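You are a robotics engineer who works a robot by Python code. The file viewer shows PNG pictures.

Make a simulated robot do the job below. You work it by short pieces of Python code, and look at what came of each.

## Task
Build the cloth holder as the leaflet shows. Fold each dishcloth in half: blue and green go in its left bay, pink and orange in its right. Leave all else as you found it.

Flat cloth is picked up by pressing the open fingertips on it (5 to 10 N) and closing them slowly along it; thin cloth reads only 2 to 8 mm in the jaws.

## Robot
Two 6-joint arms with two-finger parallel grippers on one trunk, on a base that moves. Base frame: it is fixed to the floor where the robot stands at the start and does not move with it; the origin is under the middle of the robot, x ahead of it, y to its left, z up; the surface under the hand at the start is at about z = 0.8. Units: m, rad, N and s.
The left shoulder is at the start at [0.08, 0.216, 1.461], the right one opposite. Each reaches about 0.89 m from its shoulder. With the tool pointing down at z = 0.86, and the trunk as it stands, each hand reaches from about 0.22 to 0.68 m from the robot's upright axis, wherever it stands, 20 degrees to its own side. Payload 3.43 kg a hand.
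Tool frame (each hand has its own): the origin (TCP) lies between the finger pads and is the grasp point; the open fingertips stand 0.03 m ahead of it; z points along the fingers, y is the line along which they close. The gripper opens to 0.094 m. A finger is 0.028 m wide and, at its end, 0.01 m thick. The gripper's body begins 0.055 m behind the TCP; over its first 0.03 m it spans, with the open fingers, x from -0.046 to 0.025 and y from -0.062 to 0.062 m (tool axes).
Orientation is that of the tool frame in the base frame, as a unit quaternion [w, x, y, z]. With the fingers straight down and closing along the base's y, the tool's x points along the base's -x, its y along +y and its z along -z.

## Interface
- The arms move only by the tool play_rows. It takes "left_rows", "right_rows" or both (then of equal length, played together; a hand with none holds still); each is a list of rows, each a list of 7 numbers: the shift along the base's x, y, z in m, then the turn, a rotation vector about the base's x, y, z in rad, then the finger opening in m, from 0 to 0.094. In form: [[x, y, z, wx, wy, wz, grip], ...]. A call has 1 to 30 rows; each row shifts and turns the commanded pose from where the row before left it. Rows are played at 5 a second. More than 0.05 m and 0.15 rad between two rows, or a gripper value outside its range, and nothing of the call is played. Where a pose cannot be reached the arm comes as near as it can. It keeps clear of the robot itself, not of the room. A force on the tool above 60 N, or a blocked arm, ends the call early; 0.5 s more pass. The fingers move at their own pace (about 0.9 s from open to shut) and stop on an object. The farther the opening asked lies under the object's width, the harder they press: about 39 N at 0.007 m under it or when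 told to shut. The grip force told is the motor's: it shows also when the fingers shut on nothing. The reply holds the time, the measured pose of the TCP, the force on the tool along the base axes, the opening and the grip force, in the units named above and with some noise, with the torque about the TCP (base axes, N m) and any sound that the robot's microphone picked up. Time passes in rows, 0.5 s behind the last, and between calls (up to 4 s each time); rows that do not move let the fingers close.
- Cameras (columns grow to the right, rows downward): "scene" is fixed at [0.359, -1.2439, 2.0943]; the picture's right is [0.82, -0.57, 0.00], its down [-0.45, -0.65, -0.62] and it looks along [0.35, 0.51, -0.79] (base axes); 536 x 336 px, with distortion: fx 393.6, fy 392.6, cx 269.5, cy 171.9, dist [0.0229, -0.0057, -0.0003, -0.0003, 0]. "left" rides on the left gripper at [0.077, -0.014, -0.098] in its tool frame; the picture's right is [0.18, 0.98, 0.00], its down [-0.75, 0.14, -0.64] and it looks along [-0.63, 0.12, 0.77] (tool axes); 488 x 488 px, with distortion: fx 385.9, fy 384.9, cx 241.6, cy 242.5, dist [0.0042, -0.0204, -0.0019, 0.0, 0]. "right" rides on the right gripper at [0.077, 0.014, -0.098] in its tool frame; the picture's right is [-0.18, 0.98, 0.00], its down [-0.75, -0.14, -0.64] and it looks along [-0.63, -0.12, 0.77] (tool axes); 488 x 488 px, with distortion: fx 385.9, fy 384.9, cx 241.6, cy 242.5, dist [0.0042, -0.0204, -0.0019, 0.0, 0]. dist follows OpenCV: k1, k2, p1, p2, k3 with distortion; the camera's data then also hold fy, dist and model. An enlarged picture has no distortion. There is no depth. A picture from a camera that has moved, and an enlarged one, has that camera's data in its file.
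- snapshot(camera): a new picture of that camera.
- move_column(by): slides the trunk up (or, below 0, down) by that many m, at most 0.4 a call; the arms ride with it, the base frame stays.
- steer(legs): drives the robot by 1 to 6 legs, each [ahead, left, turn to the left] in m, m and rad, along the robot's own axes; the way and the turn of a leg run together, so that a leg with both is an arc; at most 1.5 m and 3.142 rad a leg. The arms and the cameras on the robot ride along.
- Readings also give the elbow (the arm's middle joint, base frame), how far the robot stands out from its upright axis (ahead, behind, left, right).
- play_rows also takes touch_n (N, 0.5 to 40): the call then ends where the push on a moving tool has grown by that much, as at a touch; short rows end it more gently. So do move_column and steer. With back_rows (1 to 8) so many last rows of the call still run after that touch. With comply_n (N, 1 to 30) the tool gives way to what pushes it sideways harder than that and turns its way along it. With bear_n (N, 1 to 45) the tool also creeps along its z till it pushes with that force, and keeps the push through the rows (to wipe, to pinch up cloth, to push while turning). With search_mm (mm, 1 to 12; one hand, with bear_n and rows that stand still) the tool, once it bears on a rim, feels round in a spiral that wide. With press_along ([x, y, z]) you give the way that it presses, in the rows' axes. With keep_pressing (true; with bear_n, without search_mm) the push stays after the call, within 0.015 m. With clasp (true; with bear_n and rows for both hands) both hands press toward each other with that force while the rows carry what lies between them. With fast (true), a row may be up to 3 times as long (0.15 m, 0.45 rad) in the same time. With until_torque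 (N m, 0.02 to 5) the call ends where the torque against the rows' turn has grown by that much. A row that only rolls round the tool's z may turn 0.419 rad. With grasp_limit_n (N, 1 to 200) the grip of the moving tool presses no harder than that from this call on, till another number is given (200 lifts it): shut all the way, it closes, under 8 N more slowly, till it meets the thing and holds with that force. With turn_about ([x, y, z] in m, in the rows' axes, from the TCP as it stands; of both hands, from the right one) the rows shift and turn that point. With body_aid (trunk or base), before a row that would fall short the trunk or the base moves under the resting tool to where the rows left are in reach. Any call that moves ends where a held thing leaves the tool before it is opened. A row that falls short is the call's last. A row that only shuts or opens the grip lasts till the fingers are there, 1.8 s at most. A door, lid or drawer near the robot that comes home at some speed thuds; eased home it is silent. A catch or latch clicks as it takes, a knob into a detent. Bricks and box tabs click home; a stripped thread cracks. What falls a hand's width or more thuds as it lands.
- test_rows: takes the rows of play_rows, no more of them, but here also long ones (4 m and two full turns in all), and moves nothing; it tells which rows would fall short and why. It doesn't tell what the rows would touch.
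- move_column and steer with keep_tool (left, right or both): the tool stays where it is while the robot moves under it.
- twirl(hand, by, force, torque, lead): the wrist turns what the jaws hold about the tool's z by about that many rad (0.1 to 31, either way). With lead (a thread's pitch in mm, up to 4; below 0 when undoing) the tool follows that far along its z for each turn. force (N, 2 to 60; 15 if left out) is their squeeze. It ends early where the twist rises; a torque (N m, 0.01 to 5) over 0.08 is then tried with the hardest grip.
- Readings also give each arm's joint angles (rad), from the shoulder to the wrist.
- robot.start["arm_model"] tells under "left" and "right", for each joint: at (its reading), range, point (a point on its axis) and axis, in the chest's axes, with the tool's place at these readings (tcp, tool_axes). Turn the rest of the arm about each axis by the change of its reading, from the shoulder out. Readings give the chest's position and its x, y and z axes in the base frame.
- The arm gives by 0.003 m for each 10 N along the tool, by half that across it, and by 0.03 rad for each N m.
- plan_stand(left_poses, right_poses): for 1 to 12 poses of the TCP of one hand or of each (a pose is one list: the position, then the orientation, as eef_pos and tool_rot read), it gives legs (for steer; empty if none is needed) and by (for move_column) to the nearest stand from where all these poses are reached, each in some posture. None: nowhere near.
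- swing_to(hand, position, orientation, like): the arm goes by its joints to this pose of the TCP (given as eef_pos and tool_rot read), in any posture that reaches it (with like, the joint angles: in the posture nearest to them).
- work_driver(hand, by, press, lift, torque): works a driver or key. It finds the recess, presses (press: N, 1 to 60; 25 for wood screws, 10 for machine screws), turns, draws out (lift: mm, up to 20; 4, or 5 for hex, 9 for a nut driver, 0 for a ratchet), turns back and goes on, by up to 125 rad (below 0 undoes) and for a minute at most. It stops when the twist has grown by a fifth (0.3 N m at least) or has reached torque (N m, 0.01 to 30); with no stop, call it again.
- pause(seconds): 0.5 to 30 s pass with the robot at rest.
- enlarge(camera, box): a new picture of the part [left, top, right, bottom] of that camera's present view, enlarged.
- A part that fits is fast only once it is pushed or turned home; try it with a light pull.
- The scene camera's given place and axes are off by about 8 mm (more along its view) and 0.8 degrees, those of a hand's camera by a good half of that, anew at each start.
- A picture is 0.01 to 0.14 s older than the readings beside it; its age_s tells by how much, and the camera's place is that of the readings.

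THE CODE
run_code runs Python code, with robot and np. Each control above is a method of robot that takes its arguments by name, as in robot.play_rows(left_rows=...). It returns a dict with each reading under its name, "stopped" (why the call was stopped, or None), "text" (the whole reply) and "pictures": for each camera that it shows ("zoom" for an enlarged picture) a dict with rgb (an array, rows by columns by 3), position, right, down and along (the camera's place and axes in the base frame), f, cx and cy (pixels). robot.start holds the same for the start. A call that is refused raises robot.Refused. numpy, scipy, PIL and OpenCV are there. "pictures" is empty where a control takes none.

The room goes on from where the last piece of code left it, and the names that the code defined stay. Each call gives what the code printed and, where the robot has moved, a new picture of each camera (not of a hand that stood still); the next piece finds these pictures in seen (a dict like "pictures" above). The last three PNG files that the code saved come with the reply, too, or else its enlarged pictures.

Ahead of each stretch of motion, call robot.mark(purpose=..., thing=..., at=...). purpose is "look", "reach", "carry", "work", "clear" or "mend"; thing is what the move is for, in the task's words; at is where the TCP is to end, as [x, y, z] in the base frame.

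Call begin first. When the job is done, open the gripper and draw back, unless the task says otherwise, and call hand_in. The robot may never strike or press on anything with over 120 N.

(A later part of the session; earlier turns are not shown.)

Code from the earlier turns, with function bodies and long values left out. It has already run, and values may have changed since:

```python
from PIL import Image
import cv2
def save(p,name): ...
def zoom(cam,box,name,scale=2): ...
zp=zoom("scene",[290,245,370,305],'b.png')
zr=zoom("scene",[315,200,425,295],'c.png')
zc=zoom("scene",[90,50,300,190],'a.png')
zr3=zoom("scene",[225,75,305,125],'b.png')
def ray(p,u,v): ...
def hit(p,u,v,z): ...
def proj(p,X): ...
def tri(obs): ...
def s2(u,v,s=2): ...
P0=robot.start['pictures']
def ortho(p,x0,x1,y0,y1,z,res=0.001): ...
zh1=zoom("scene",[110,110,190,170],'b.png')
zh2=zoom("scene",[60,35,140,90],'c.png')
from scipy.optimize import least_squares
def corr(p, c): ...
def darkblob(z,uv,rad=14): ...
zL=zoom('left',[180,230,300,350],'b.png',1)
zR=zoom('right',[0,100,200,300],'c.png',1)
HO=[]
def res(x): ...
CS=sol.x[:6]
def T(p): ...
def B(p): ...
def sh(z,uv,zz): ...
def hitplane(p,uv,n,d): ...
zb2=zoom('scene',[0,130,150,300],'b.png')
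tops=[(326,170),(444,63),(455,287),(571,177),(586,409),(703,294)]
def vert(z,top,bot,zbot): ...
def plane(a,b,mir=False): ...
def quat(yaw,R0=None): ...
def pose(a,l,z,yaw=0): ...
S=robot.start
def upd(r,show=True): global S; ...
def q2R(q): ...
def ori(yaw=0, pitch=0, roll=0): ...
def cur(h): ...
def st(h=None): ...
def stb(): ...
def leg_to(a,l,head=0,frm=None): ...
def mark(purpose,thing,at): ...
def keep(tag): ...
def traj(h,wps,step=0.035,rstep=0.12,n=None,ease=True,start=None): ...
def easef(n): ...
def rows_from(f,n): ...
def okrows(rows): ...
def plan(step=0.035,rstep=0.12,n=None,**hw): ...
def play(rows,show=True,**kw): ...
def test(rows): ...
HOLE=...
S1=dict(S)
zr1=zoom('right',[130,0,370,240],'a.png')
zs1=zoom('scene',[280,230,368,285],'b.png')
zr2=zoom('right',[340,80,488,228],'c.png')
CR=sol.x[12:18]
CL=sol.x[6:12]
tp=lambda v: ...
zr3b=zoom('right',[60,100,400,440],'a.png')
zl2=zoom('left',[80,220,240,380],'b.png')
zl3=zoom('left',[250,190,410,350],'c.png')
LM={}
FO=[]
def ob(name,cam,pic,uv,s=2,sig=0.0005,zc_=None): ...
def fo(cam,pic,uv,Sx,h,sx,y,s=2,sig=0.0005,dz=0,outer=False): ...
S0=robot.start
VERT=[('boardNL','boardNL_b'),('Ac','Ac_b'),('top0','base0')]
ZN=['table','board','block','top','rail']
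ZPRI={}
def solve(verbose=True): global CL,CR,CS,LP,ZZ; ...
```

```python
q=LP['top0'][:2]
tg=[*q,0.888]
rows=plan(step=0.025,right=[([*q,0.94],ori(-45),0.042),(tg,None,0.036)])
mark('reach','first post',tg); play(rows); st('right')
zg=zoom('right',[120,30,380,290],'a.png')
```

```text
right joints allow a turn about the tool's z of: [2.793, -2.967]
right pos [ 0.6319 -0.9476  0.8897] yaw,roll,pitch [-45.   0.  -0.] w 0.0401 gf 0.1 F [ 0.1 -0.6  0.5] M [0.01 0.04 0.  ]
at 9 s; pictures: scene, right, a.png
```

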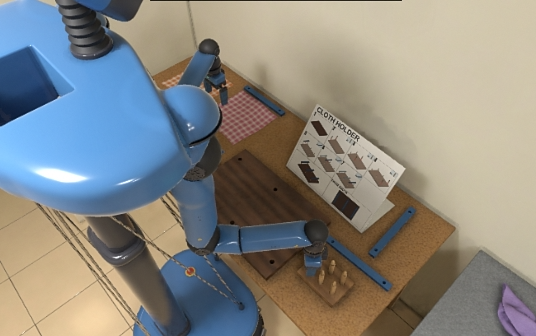

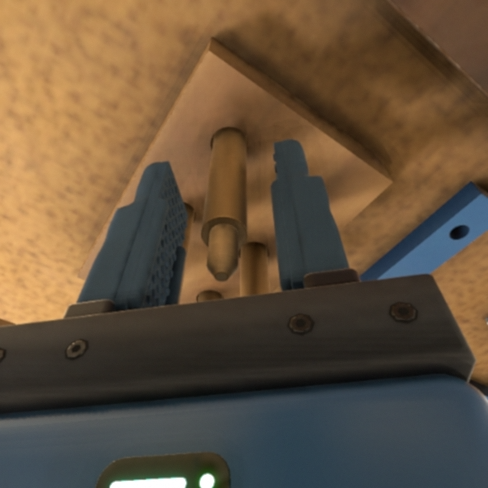

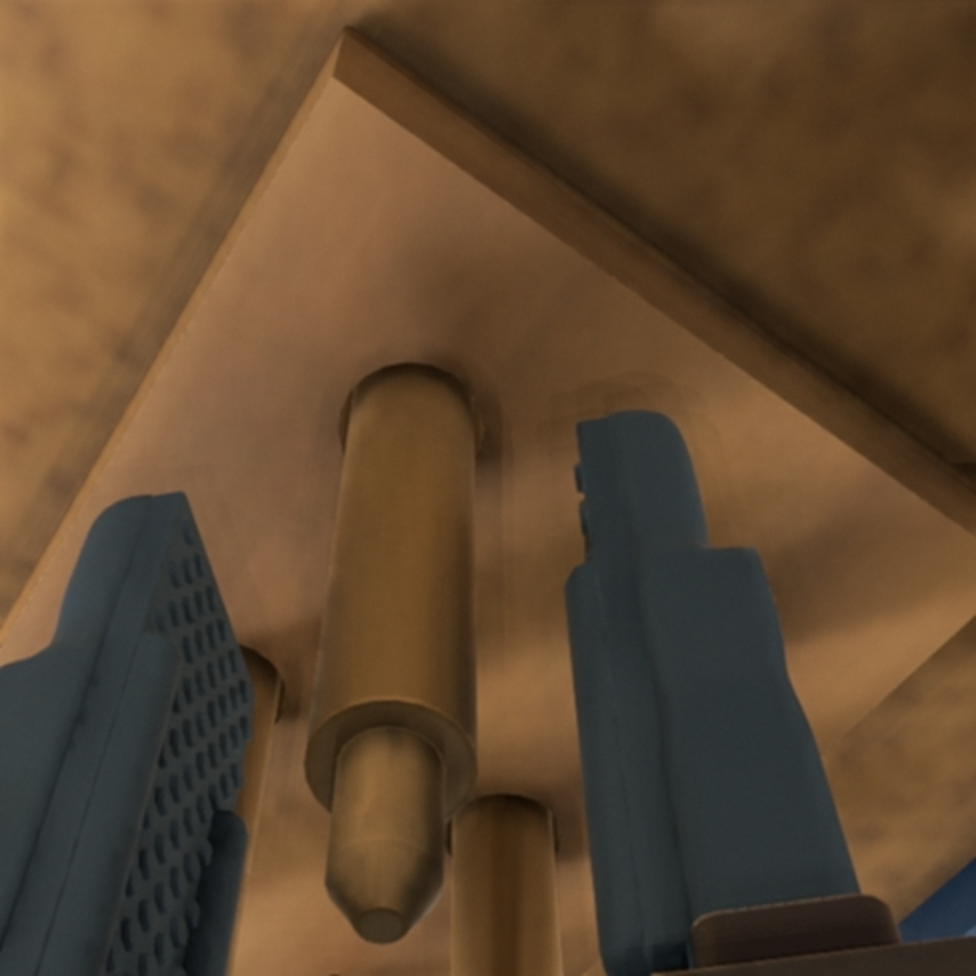

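```python
S2=dict(S)
ob('top0','right',zg,(381,924),sig=.0003); ob('blkNL','right',zg,(334,76),sig=.0004); ob('blkNL_b','right',zg,(347,27),zc_='table'); VERT.append(('blkNL','blkNL_b'))
fo('right',zg,(185,492),S2,'right',1,-0.0205);fo('right',zg,(578,422),S2,'right',1,0.0205)
solve()
def intool(h,X,Sx=None):
    Sx=Sx or S
    return q2R(Sx[h+'_tool_rot']).inv().apply(B(np.array(X))-np.array(Sx[h+'_eef_pos']))
print(intool('right',LP['top0']),intool('right',LP['base0']), zg['age_s'])
```

```text
cost 30.134115070316742 [('ps', 1.8), ('pleft', 3.2), ('pright', 3.3), ('orangeNLs', 1.5), ('fs', 1.6), ('fs', 1.6), ('fl', 2.1)]
[-0.0049 -0.0011  0.0099  0.0004 -0.0152  0.0031]
[ 0.0003 -0.0067 -0.0025 -0.0007 -0.0042  0.0124]
[ 0.0047  0.0018 -0.0073 -0.0069  0.0047  0.0006]
{'table': 0.7981, 'board': 0.8217, 'block': 0.824, 'top': 0.9125, 'rail': 0.8124, 'cloth': 0.8001} [0.0132 0.0302 0.0099 0.0003]
sd [0.0013 0.0013 0.0015 0.0011 0.0014]
blueNR [ 0.5168 -0.3015  0.8001]; greenFL [0.7828 0.2698 0.8001]; orangeNL [0.8371 0.2765 0.8001]; boardNL [ 0.5133 -0.373   0.8217]; boardNL_b [ 0.5132 -0.3727  0.7981]; Ln [ 0.5669 -0.4007  0.8217]; Lf [ 0.7874 -0.4013  0.8217]; Mn [ 0.5663 -0.6165  0.8217]; Mf [ 0.7869 -0.6171  0.8217]; Rn [ 0.5658 -0.8323  0.8217]; Rf [ 0.7863 -0.8328  0.8217]; top0 [ 0.6316 -0.9477  0.9125]; top1 [ 0.6817 -0.9478  0.9125]; top2 [ 0.6317 -0.9975  0.9125]; top3 [ 0.6813 -0.9974  0.9125]; top4 [ 0.6313 -1.0472  0.9125]; top5 [ 0.6814 -1.0475  0.9125]; blkNL [ 0.6028 -0.9181  0.824 ]; blkFL [ 0.7125 -0.9183  0.824 ]; base0 [ 0.6319 -0.9476  0.824 ]; A1 [ 0.7815 -0.9223  0.8124]; A2 [ 0.7898 -1.1427  0.8124]; B1 [ 0.8668 -1.049   0.8124]; B2 [ 1.0871 -1.0397  0.8124]; Ac [ 0.7682 -0.8983  0.8124]; Ac_b [ 0.7685 -0.8983  0.7981]; C1 [ 1.1215 -0.0753  0.8124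]; C2 [ 1.121  -0.2958  0.8124]; blkNL_b [ 0.603  -0.9187  0.7981]; 
[ 0.0001 -0.0002 -0.0228] [0.     0.     0.0657] 0.096
at 9 s; pictures: none, as the robot has not moved
```

```python
def grip(h,g,n=1,**kw):
    return play({h+'_rows':[[0,0,0,0,0,0,g]]*n},**kw)
def join(*rs):
    return {k:sum([r[k] for r in rs],[]) for k in rs[0]}
grip('right',0.0); st('right'); Sg=dict(S)
p,_=cur('right'); q=LP['Lf'][:2]
mark('carry','first post',[*q,0.925])
play(plan(step=0.015,right=[([p[0],p[1],0.925],None,None)])); st('right')
zg2=zoom('right',[120,0,380,260],'a.png')
```

```text
right joints allow a turn about the tool's z of: [2.793, -2.967]
right pos [ 0.6321 -0.9475  0.8895] yaw,roll,pitch [-45.   -0.1  -0.1] w 0.0151 gf 39.1 F [0.3 0.1 0.9] M [-0.   -0.02  0.02]
right joints allow a turn about the tool's z of: [2.793, -2.967]
right pos [ 0.6318 -0.9471  0.9249] yaw,roll,pitch [-45.   -0.1  -0.1] w 0.0151 gf 38.9 F [ 0.3  0.9 -0.4] M [0.   0.01 0.04]
at 10 s; pictures: scene, right, a.png
```

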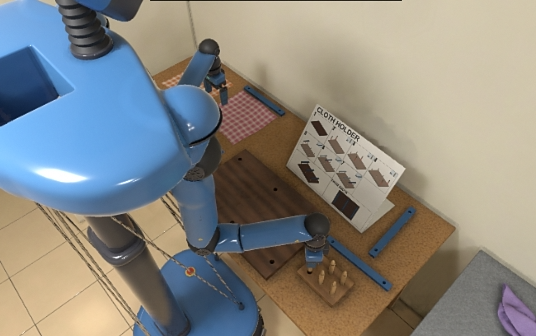

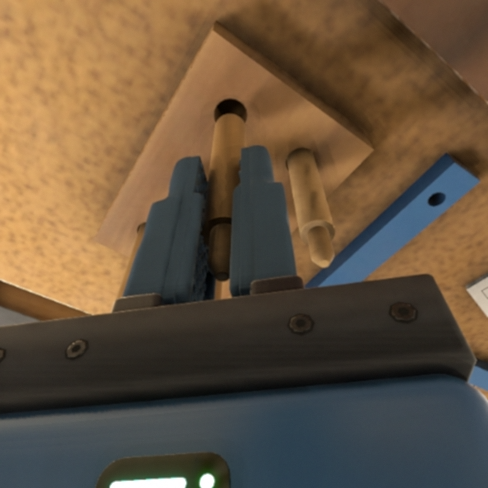

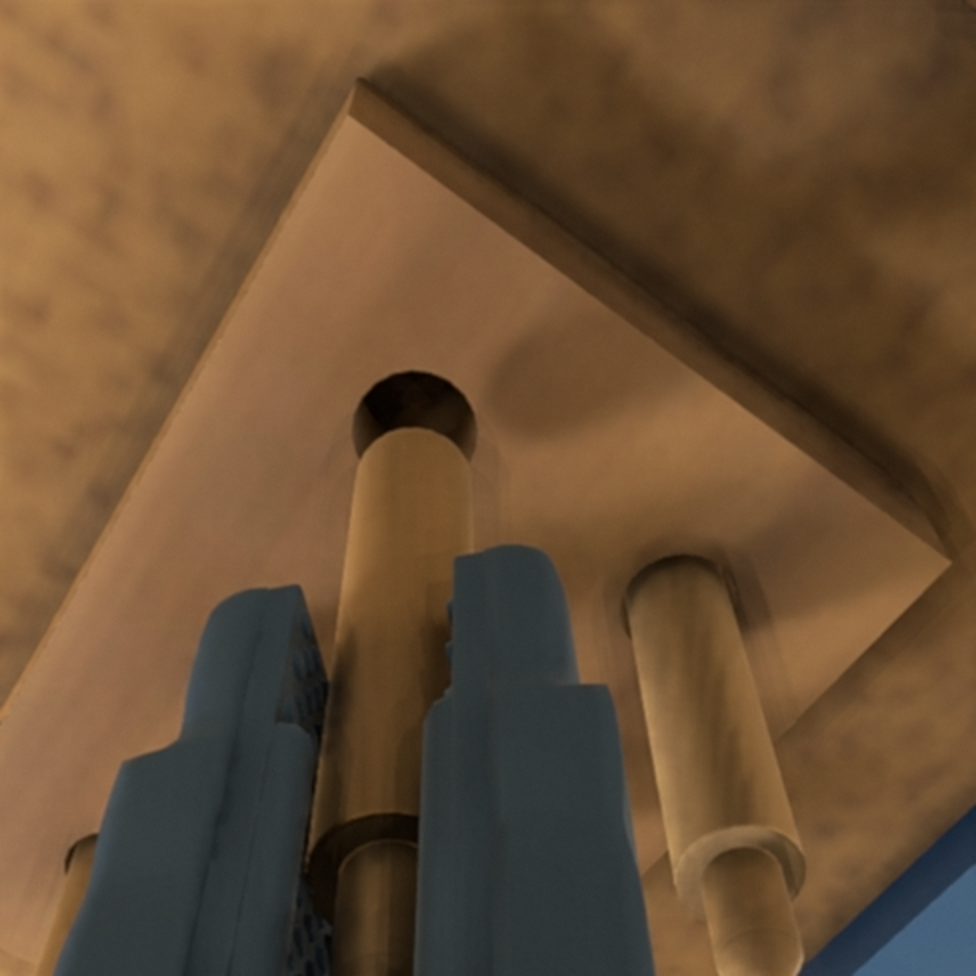

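```python
def toolray(h,pic,uv,s=2,Sx=None):
    Sx=Sx or S; o,d=ray(corr(pic,CR if h=='right' else CL),*s2(*uv,s)); R=q2R(Sx[h+'_tool_rot'])
    return R.inv().apply(o-np.array(Sx[h+'_eef_pos'])),R.inv().apply(d)
o,d=toolray('right',zg2,(413,428)); print(o+d*(0.008-o[0])/d[0])
ob('base0','right',zg2,(414,428),sig=.0004);ob('blkNL','right',zg2,(349,113),sig=.0004);ob('blkFL','right',zg2,(951,564),sig=.0004)
q=LP['Lf'][:2]
rows=plan(step=0.045,right=[([0.655,-0.85,0.945],ori(-40),None),([q[0]-0.01,q[1]-0.04,0.942],ori(-5),None),([*q,0.928],ori(0),None)]); test(rows)
play(rows); st('right'); stb()
zg3=zoom('right',[130,0,330,200],'a.png'); S3=dict(S)
print((proj(corr(zg3,CR),B(LP['Lf']))+.5)*2-.5)
```

```text
[0.008  0.001  0.0777]
every row is in reach
right joints allow a turn about the tool's z of: [2.094, -3.665]
right pos [ 0.7861 -0.4019  0.9282] yaw,roll,pitch [0.  0.2 0. ] w 0.0151 gf 38.5 F [-0.4  0.7  0.1] M [-0.02 -0.02 -0.01]
base [ 0.3312 -0.5453] head 0.37 chest z 1.4596 t 14.0
[[480.5314 531.5942]]
at 14 s; pictures: scene, right, a.png
```

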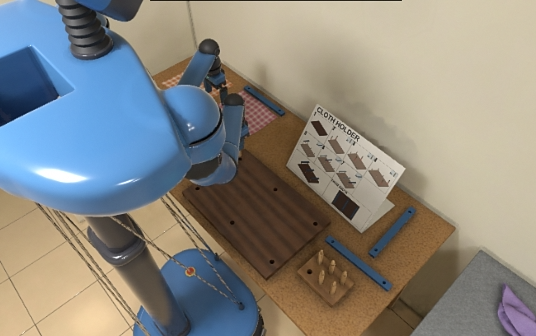

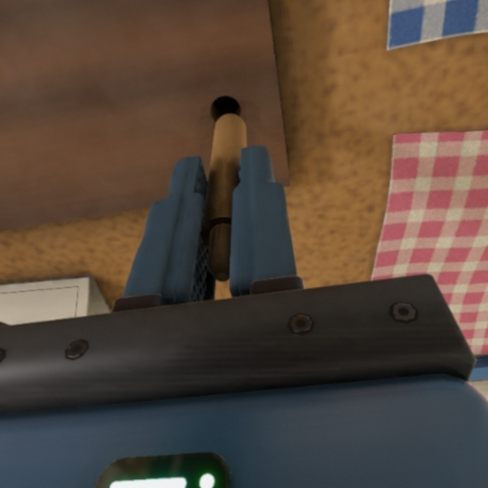

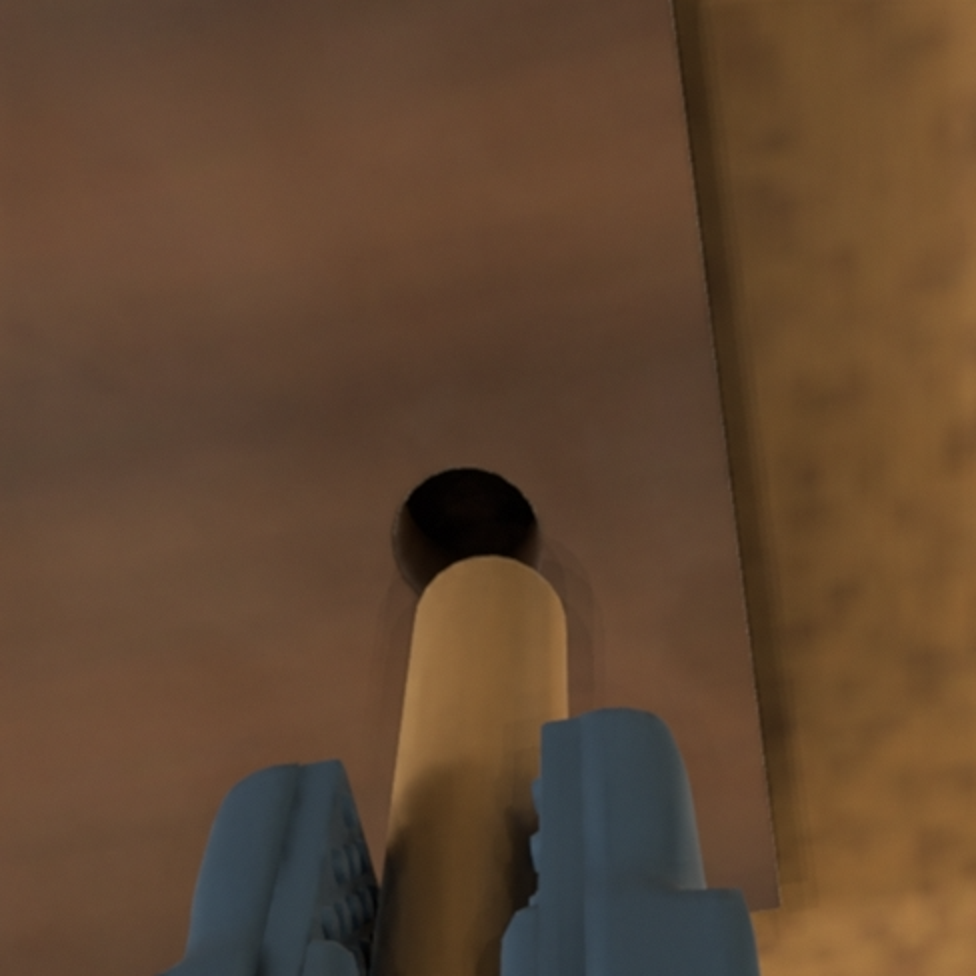

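```python
def circfit(pic,c,pts,z,s=2):
    P=np.array([T(hit(corr(pic,c),*s2(*q,s),z))[:2] for q in pts])
    f=lambda x:np.linalg.norm(P-x[:2],axis=1)-x[2]
    r=least_squares(f,[*P.mean(0),0.008]); return r.x
print(circfit(zg3,CR,[(392,540),(405,500),(435,475),(467,467),(500,476),(528,498),(541,535),(400,572),(417,595)],ZZ['board']))
ob('Lf','right',zg3,(467,537),sig=.0004); solve(False); print(LP['Lf'],LP['Ln'],ZZ,CR); print(intool('right',LP['Lf']))
```

```text
[ 0.7885 -0.403   0.0086]
[ 0.7871 -0.4025  0.8229] [ 0.5667 -0.4017  0.8229] {'table': np.float64(0.7983452817215584), 'board': np.float64(0.8229399955074255), 'block': np.float64(0.8250715126485894), 'top': np.float64(0.9124803009591612), 'rail': np.float64(0.81256009585185), 'cloth': np.float64(0.8003452817215584)} [ 0.0049  0.0015 -0.0077 -0.009   0.0038 -0.0001]
[-0.001  -0.001   0.1053]
at 14 s; pictures: none, as the robot has not moved
```

```python
q=np.array([0.7874,-0.4029])
mark('work','first post',[*q,0.887])
rows=plan(step=0.006,right=[([*q,0.914],ori(0),None),([*q,0.884],None,None)])
r=play(rows,touch_n=6); st('right')
zg3=zoom('right',[130,40,330,240],'a.png')
```

```text
STOPPED stopped in row 6 (right hand): the force on the tool changed by as much as was asked; the commanded pose now lies on the row's line, as far along as the tool got
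right joints allow a turn about the tool's z of: [2.094, -3.665] | stopped in row 6 (right hand): the force on the tool changed by as much as was asked; the commanded pose now lies on the row's line, as far along as the tool got
right pos [ 0.7887 -0.4018  0.91  ] yaw,roll,pitch [ 0.  -0.3  0.3] w 0.0151 gf 39.0 F [-0.8 -0.3  0.4] M [ 0.01  0.04 -0.02]
at 16 s; pictures: scene, right, a.png
```

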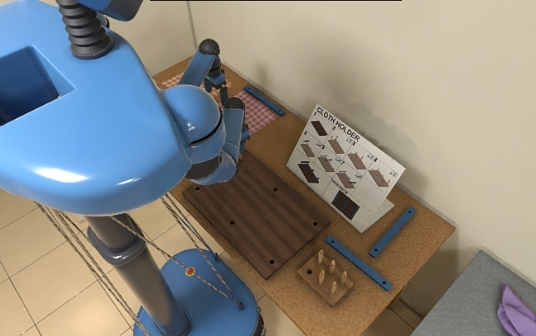

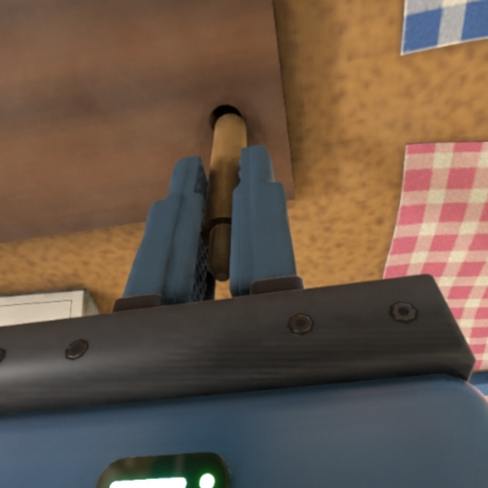

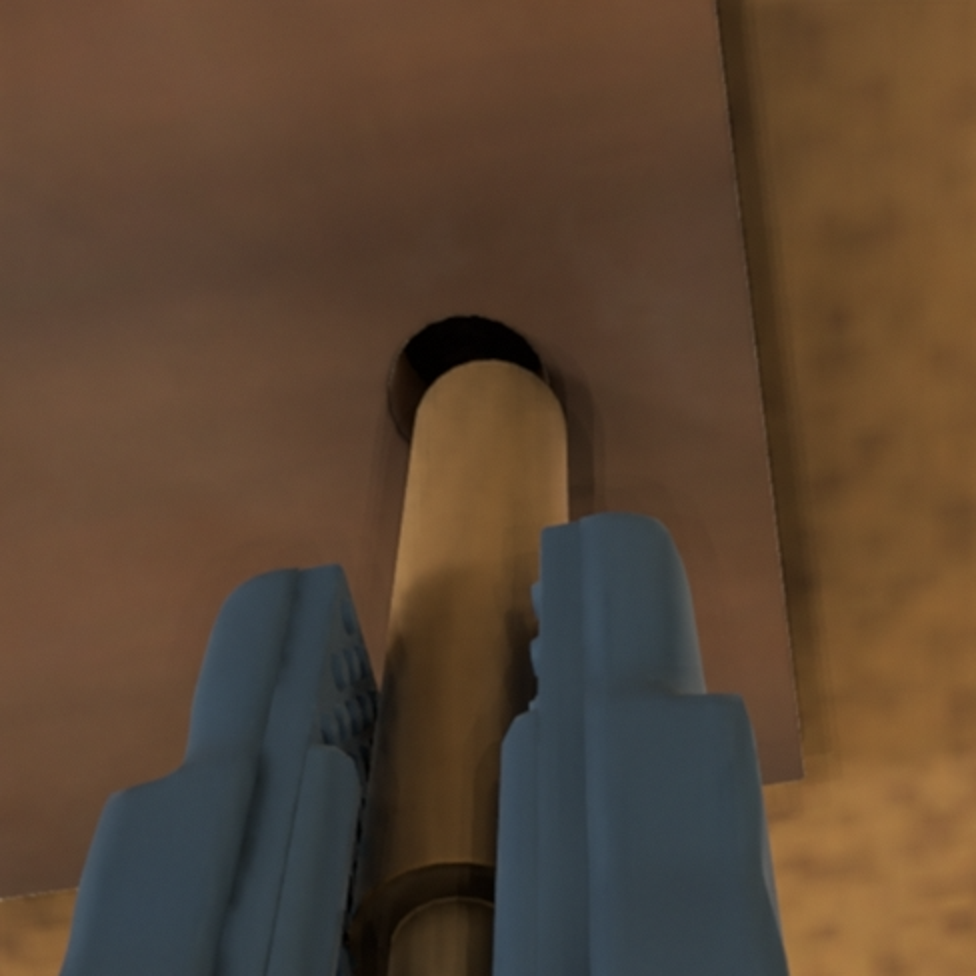

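```python
print(circfit(zg3,CR,[(387,392),(400,352),(432,325),(470,315),(505,323),(535,349),(549,385),(393,420),(410,443)],ZZ['board']))
p,R=cur('right'); print('tip',T(B(p)+R.apply([0,0.0005,0.087])))
d=B(np.array([-0.0015,-0.0022,0]))
play({'right_rows':[[d[0],d[1],0,0,0,0,0.0]]}); st('right')
r=play({'right_rows':[[0,0,0,0,0,0,0.0]]*5},bear_n=25,search_mm=4); st('right'); stb()
zg3=zoom('right',[130,40,330,240],'a.png')
```

```text
[ 0.7875 -0.4051  0.0085]
tip [ 0.7892 -0.4017  0.823 ]
right joints allow a turn about the tool's z of: [2.094, -3.665]
right pos [ 0.7873 -0.4035  0.9084] yaw,roll,pitch [0.  0.1 0.4] w 0.0151 gf 39.0 F [0.7 0.3 0.8] M [ 0.05 -0.05 -0.03]
STOPPED stopped in row 5 (right hand): it sank and bears again, or is held from two sides; the commanded pose is now the measured one
right joints allow a turn about the tool's z of: [2.094, -3.665] | the right tool went since the first touch: [-0.0015, 0.0016, -0.0179] | stopped in row 5 (right hand): it sank and bears again, or is held from two sides; the commanded pose is now the measured one
right pos [ 0.7873 -0.4032  0.8919] yaw,roll,pitch [-0.1 -0.8 -0.4] w 0.0151 gf 38.8 F [-2.8 -0.5  3.2] M [-0.03  0.09 -0.01]
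base [ 0.3312 -0.5452] head 0.37 chest z 1.4593 t 21.7
at 22 s; pictures: scene, right, a.png
```

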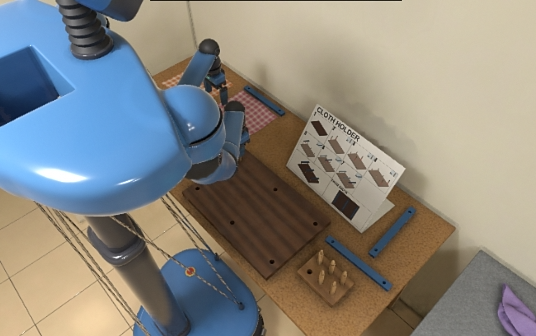

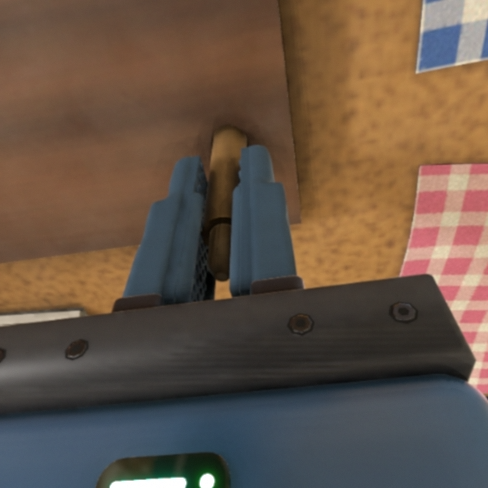

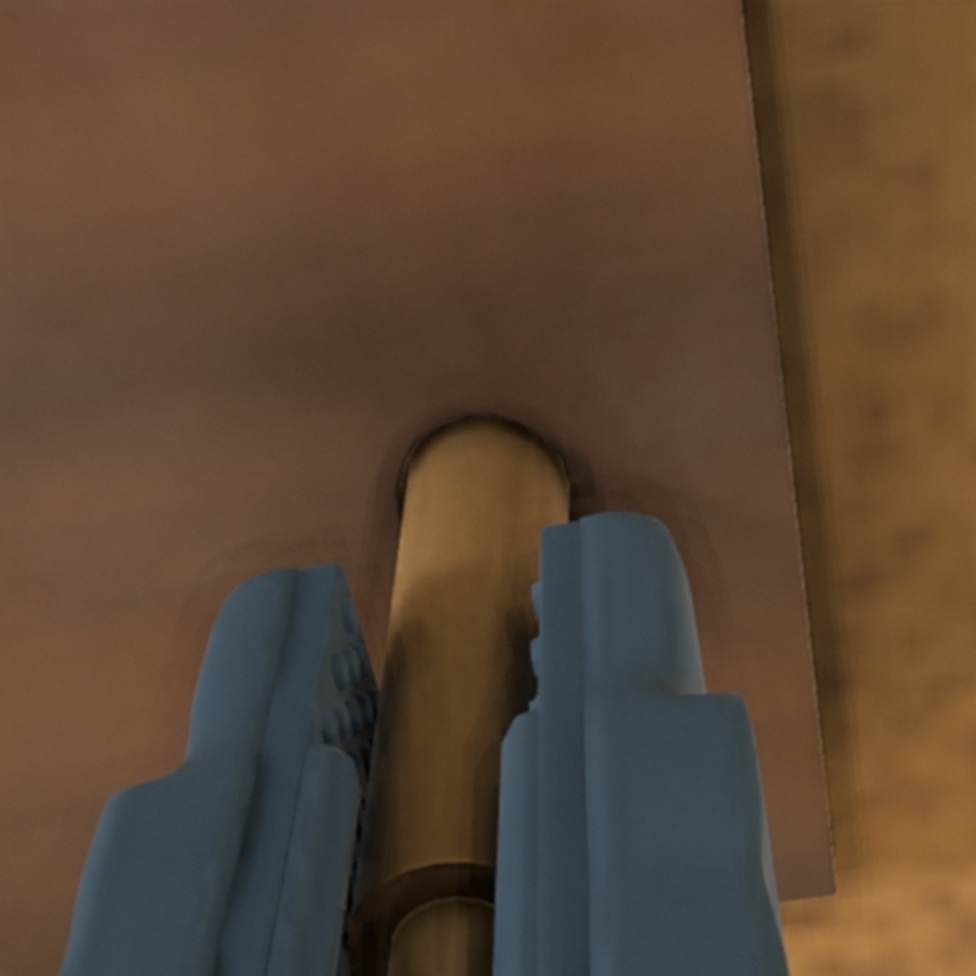

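```python
p,R=cur('right'); tipp=T(B(p)+R.apply([0,0,0.075])); print(tipp)
dv=B(np.array([tipp[0]-p[0],tipp[1]-p[1],0])); dr=(ori(0)*R.inv()).as_rotvec()
rows={'right_rows':[[*map(float,dv/2),*map(float,dr/2),0.0]]*2+[[0,0,0,0,0,0,0.0]]*4}
r=play(rows,bear_n=38); st('right'); print(r['text'])
zg3=zoom('right',[130,100,330,300],'a.png')
```

```text
[ 0.7867 -0.4042  0.8169]
right joints allow a turn about the tool's z of: [2.094, -3.665]
right pos [ 0.7881 -0.4018  0.8871] yaw,roll,pitch [ 0.  -0.1  0.3] w 0.0152 gf 38.8 F [-2.5 -5.6 35. ] M [-0.45  0.11  0.  ]
time_s: 23.1
left_eef_pos: [0.8692, -0.0639, 1.0209]
left_tool_rot: [0.002, -0.079, 0.997, 0.001]
left_wrist_force: [0.4, 0.3, -0.5]
left_mean force: [0.01, 0.01, 0.06]
left_ft_torque: [0.02, -0.01, 0.0]
left_width: 0.0939
left_finger_force: 0.0
left_joint angles: [0.295, 0.335, 0.0, 1.649, 0.0, -1.984, -0.295]
left_elbow: [0.5986, -0.195, 1.1306]
right_eef_pos: [0.8408, -0.2749, 0.8871]
right_tool_rot: [0.003, -0.078, 0.997, -0.001]
right_wrist_force: [-1.6, -5.9, 35.0]
right_mean force: [-2.03, -5.78, 33.5]
right_ft_torque: [-0.46, 0.04, 0.0]
right_width: 0.0152
right_finger_force: 38.8
right_joint angles: [-0.763, 0.517, 0.0, 0.939, -0.007, -1.457, 0.766]
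right_elbow: [0.6542, -0.5217, 1.1656]
right joints allow a turn about the tool's z of: [2.094, -3.665]
trunk travel left (down, up): [-0.793, 0.047]
robot x, y, heading: [0.4116, -0.4874, 0.162]
stands out: [0.565, 0.346, 0.41, 0.339]
chest position: [0.4095, -0.4913, 1.4607]
chest axes: [[0.9875, 0.1574, 0.0032], [-0.1575, 0.9875, 0.0016], [-0.003, -0.0021, 1.0]]
at 23 s; pictures: scene, right, a.png
```

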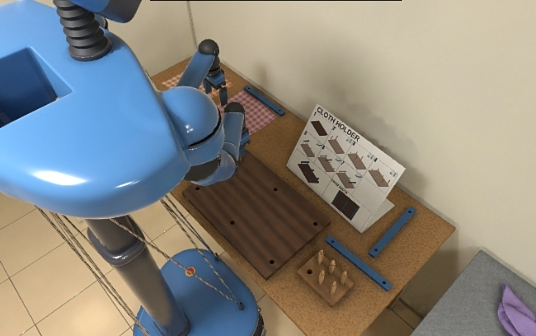

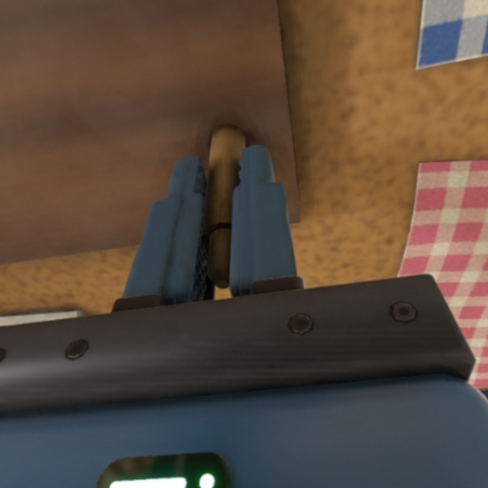

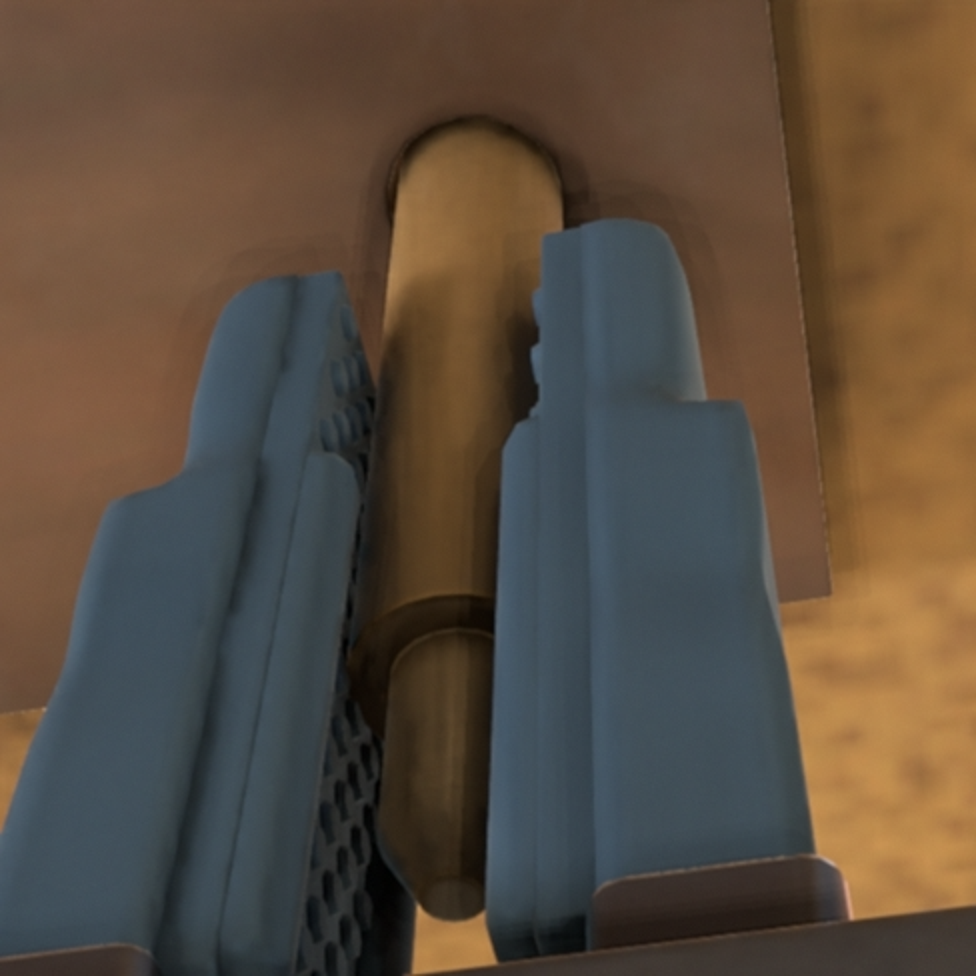

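```python
o,d=toolray('right',zg3,(457,898)); X=o+d*(0-o[0])/d[0]; print('top in tool',X); p,R=cur('right'); print(T(B(p)+R.apply(X)))
print(circfit(zg3,CR,[(388,195),(400,155),(432,125),(472,114),(510,124),(540,147),(560,172),(388,225)],ZZ['board']))
r=play({'right_rows':[[0,0,0,0,0,0,0.0]]*1}); st('right')
```

```text
top in tool [ 0.      0.0002 -0.0274]
[ 0.7879 -0.4016  0.9145]
[ 0.7873 -0.4028  0.0087]
right joints allow a turn about the tool's z of: [2.094, -3.665]
right pos [ 0.7882 -0.4018  0.887 ] yaw,roll,pitch [-0.1 -0.3  0.3] w 0.0151 gf 39.4 F [-2.9 -6.  35.1] M [-0.44  0.13 -0.02]
at 23 s; pictures: scene
```

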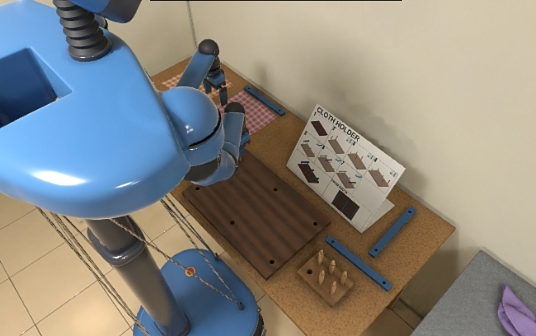

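```python
r=play({'right_rows':[[0,0,0.005,0,0,0,0.0],[0,0,0.005,0,0,0,0.0],[0,0,0.003,0,0,0,0.0],[0,0,0,0,0,0,0.0],[0,0,0,0,0,0,0.0]]}); st('right'); print(S['right_mean force'])
```

```text
right joints allow a turn about the tool's z of: [2.094, -3.665]
right pos [ 0.788  -0.4021  0.8872] yaw,roll,pitch [ 0.  -0.   0.2] w 0.0151 gf 39.0 F [ 0.5 -0.1  6.6] M [-0.06 -0.05 -0.02]
[-0.75, -0.82, 7.33]
at 24 s; pictures: scene
```

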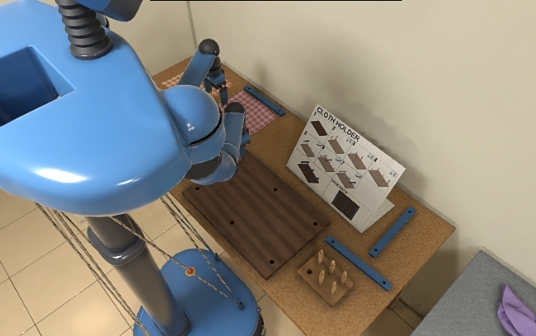

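```python
r=play({'right_rows':[[0,0,0.0055,0,0,0,0.0],[0,0,0,0,0,0,0.0],[0,0,0,0,0,0,0.0]]}); st('right'); print(S['right_mean force'])
```

```text
right joints allow a turn about the tool's z of: [2.094, -3.665]
right pos [ 0.7882 -0.403   0.8889] yaw,roll,pitch [-0.1 -0.   0.5] w 0.0151 gf 39.3 F [ 2.3  0.5 -1.6] M [-0.04 -0.19 -0.01]
[1.72, 0.36, -0.8]
at 25 s; pictures: scene
```

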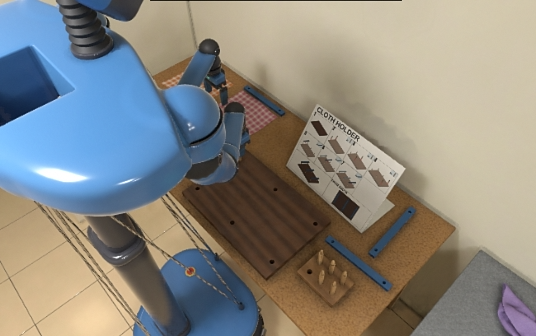

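```python
r=play({'right_rows':[[0,0,0.003,0,0,0,0.0],[0,0,0,0,0,0,0.0],[0,0,0,0,0,0,0.0]]}); st('right'); print(S['right_mean force'])
zg3=zoom('right',[130,100,330,300],'a.png')
```

```text
right joints allow a turn about the tool's z of: [2.094, -3.665]
right pos [ 0.7873 -0.4021  0.8938] yaw,roll,pitch [0.  0.1 0.1] w 0.0151 gf 39.3 F [ 0.4  0.1 -0.7] M [-0.05 -0.02 -0.01]
[0.62, -0.51, -0.72]
at 26 s; pictures: scene, right, a.png
```

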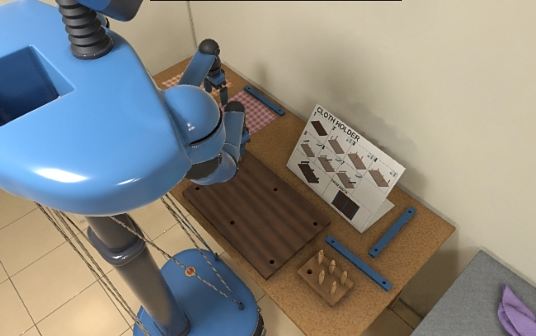

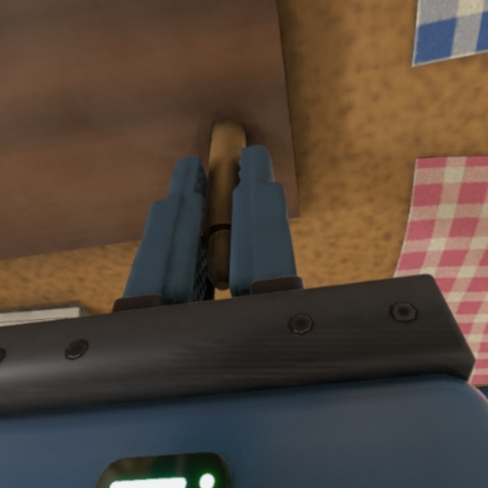

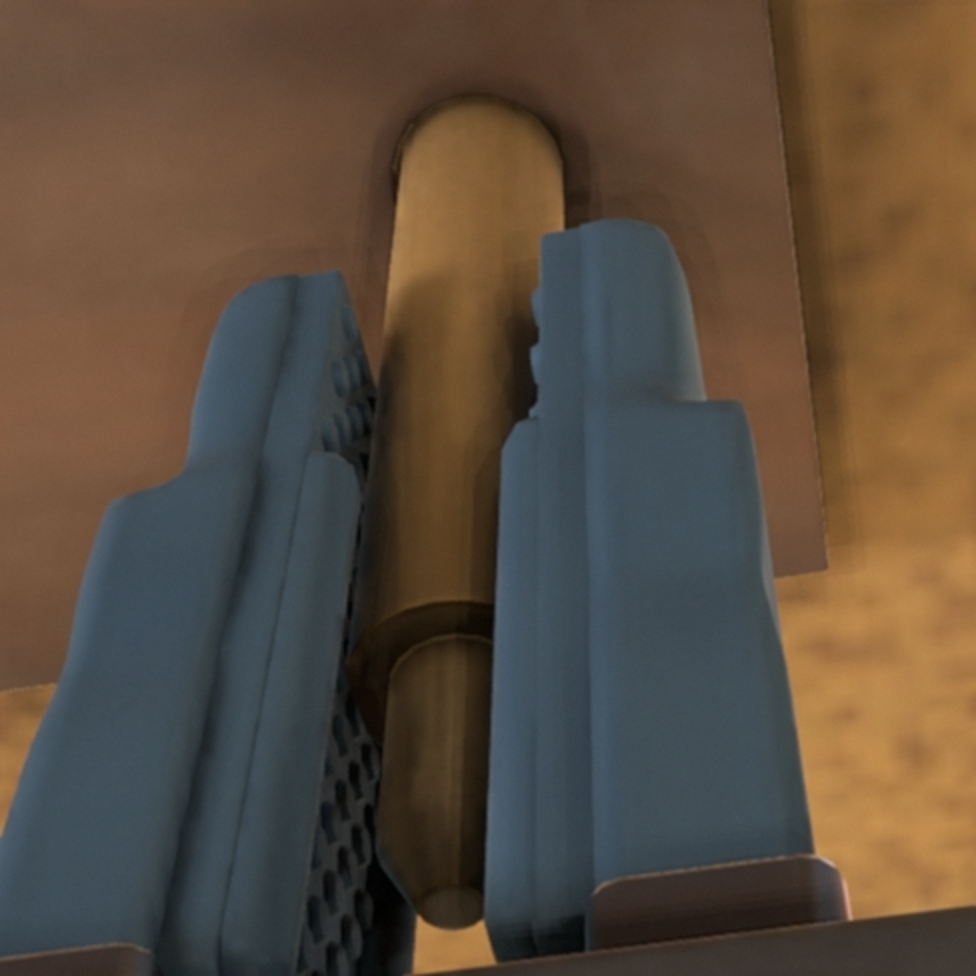

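```python
mark('mend','first post',[0.7874,-0.4025,0.887])
q=np.array([0.7874,-0.4025])
play(plan(step=0.01,right=[([*q,0.916],ori(0),None)])); st('right')
zg3=zoom('right',[150,60,310,220],'a.png')
r=play({'right_rows':[[0,0,-0.005,0,0,0,0.0]]*5+[[0,0,-0.002,0,0,0,0.0]]*7},touch_n=5); st('right')
zg4=zoom('right',[130,100,330,300],'b.png')
```

```text
right joints allow a turn about the tool's z of: [2.094, -3.665]
right pos [ 0.7868 -0.4041  0.9142] yaw,roll,pitch [ 0.  -0.   0.1] w 0.0151 gf 38.6 F [ 0.   0.1 -0.6] M [-0.02  0.03  0.01]
STOPPED stopped in row 9 (right hand): the force on the tool changed by as much as was asked; the commanded pose now lies on the row's line, as far along as the tool got
right joints allow a turn about the tool's z of: [2.094, -3.665] | stopped in row 9 (right hand): the force on the tool changed by as much as was asked; the commanded pose now lies on the row's line, as far along as the tool got
right pos [ 0.7877 -0.4028  0.8882] yaw,roll,pitch [ 0.  -0.   0.1] w 0.0151 gf 39.0 F [ 0.9 -0.3  0.9] M [-0.01 -0.04 -0.01]
at 29 s; pictures: scene, right, a.png, b.png
```

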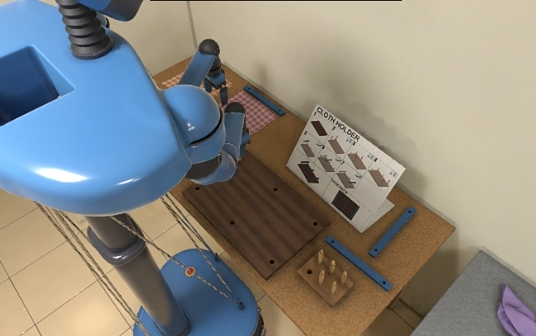

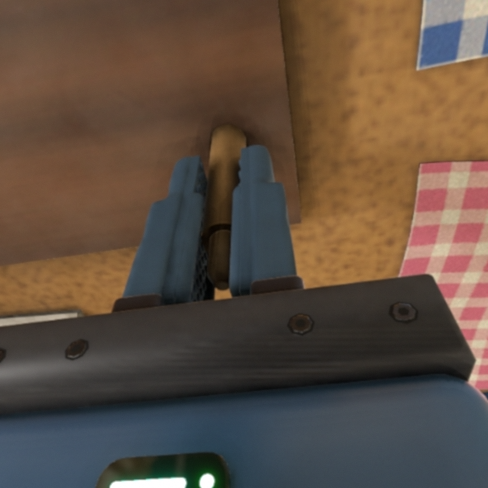

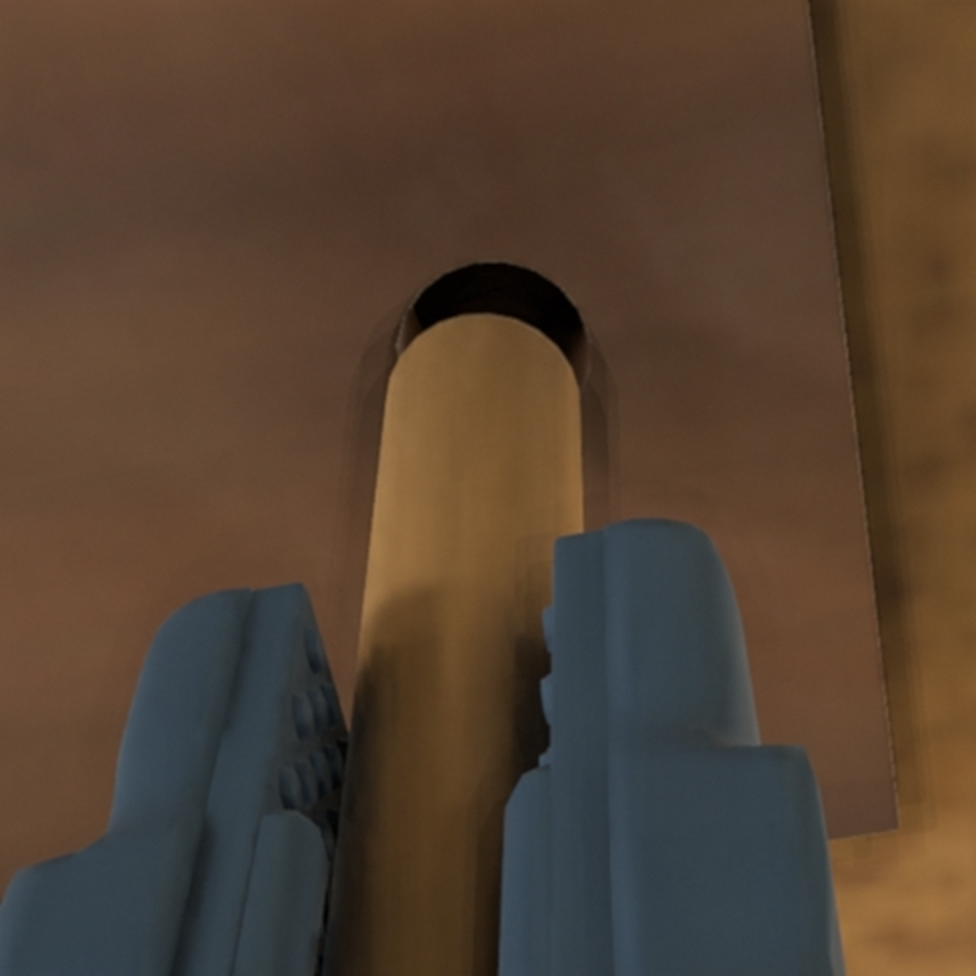

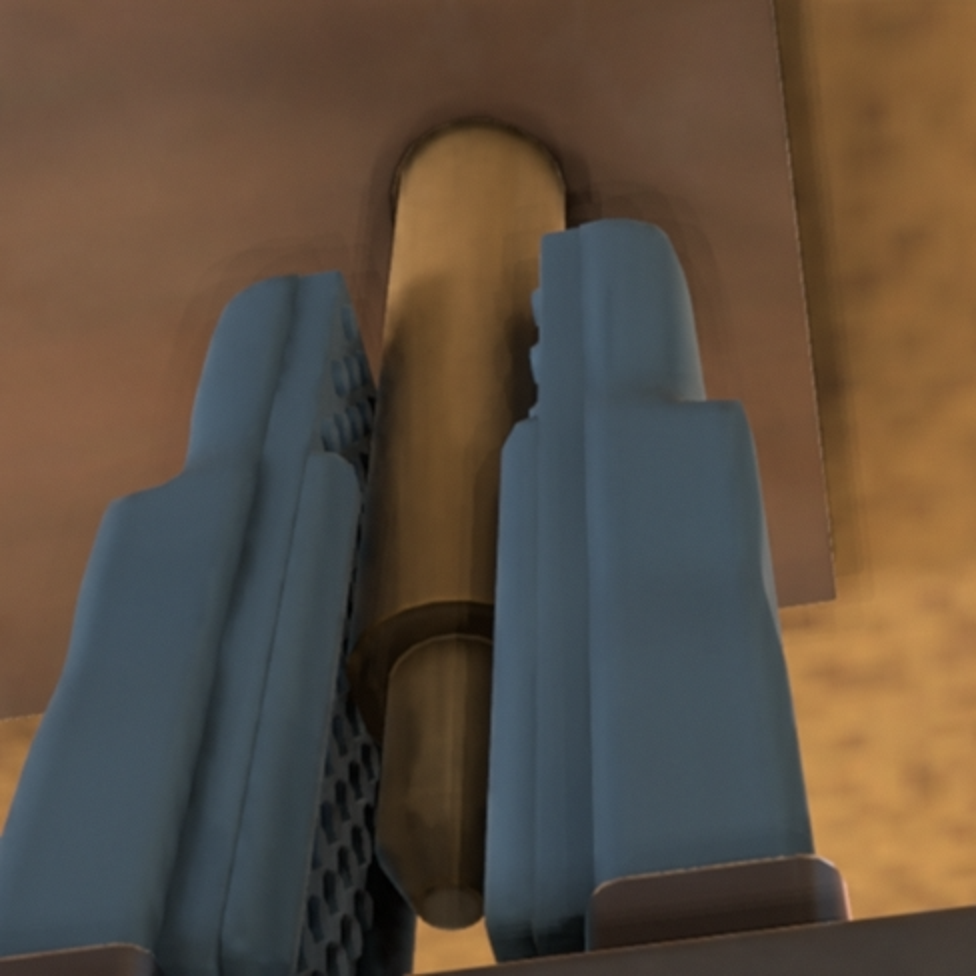

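```python
mark('work','first post',[0.7874,-0.4025,0.885])
r=play({'right_rows':[[0,0,0,0,0,0,0.0]]*6},bear_n=25); st('right'); print(S['right_mean force'])
zg4=zoom('right',[130,100,330,300],'b.png')
```

```text
right joints allow a turn about the tool's z of: [2.094, -3.665]
right pos [ 0.7876 -0.4024  0.8879] yaw,roll,pitch [ 0.  -0.   0.2] w 0.0151 gf 38.5 F [-2.2 -4.3 24.4] M [-0.25  0.08  0.  ]
[-0.6, -3.43, 19.77]
at 31 s; pictures: scene, b.png
```

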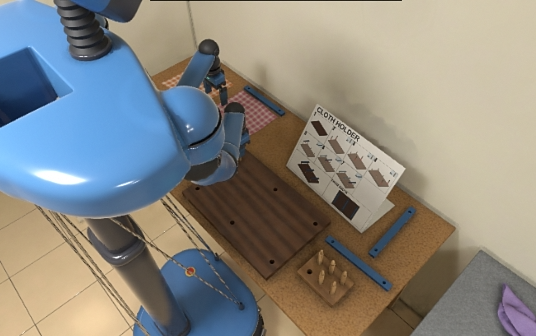

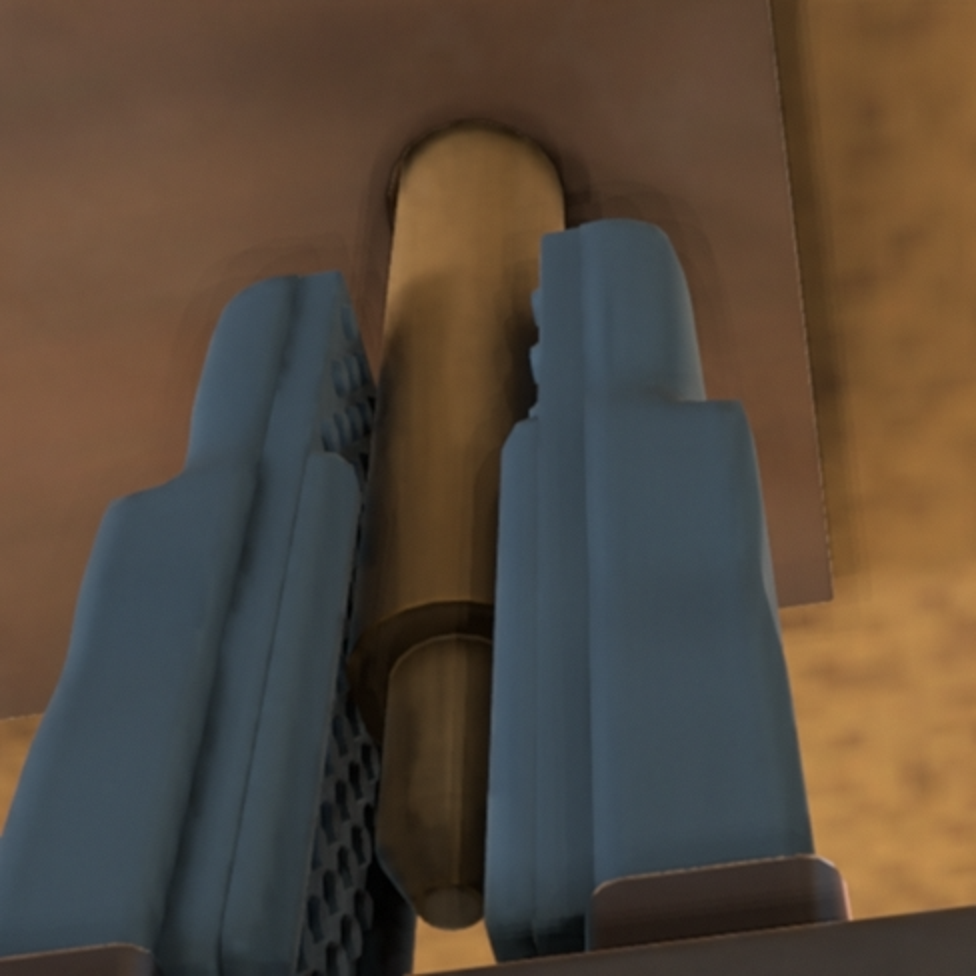

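```python
def patch(cam,X,half=30,sc=8,boxw=88):
    c=dict(scene=CS,left=CL,right=CR)[cam]
    base=robot.snapshot(camera=cam)['pictures'][cam]
    u,v=proj(corr(base,c),B(np.array(X)))[0]
    H,W=base['rgb'].shape[:2]; bh=boxw*H/W
    u0=int(np.clip(u-boxw/2,0,W-boxw)); v0=int(np.clip(v-bh/2,0,H-bh))
    z=robot.enlarge(camera=cam,box=[u0,v0,u0+boxw,int(v0+bh)])['pictures']['zoom']
    u,v=proj(corr(z,c),B(np.array(X)))[0]; a=int(round(u))-half; b=int(round(v))-half
    im=cv2.warpAffine(np.ascontiguousarray(z['rgb']),np.array([[sc,0,-a*sc+(sc-1)/2],[0,sc,-b*sc+(sc-1)/2]],float),(2*half*sc,2*half*sc),flags=cv2.INTER_CUBIC)
    q=dict(z); q['rgb']=im; q['f']=z['f']*sc; q['cx']=(z['cx']-a)*sc+(sc-1)/2; q['cy']=(z['cy']-b)*sc+(sc-1)/2
    return q
def ring(q,c,X,r,col=(0,255,0),n=36):
    im=q['rgb']; t=np.linspace(0,2*np.pi,n,endpoint=False)
    for u,v in proj(corr(q,c),np.array([B(np.array(X)+[r*np.cos(a),r*np.sin(a),0]) for a in t])): cv2.circle(im,(int(round(u)),int(round(v))),1,col,-1)
def gam(im,g=0.5): return (255*(im/255.)**g).astype(np.uint8)
ims=[]
for X,r in ((LP['Rn'],0.0086),(LP['base0'],0.009)):
    q=patch('scene',X); q['rgb']=gam(q['rgb']); raw=q['rgb'].copy()
    ring(q,CS,X,r); ring(q,CS,X-np.array([0,0,0.018]),r,(255,0,0)); ring(q,CS,X-np.array([0,0,0.024]),r,(0,128,255))
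    ims.append(np.vstack([raw,q['rgb']]))
Image.fromarray(np.hstack(ims)).save('a.png')
```

```text
at 31 s; pictures: a.png
```

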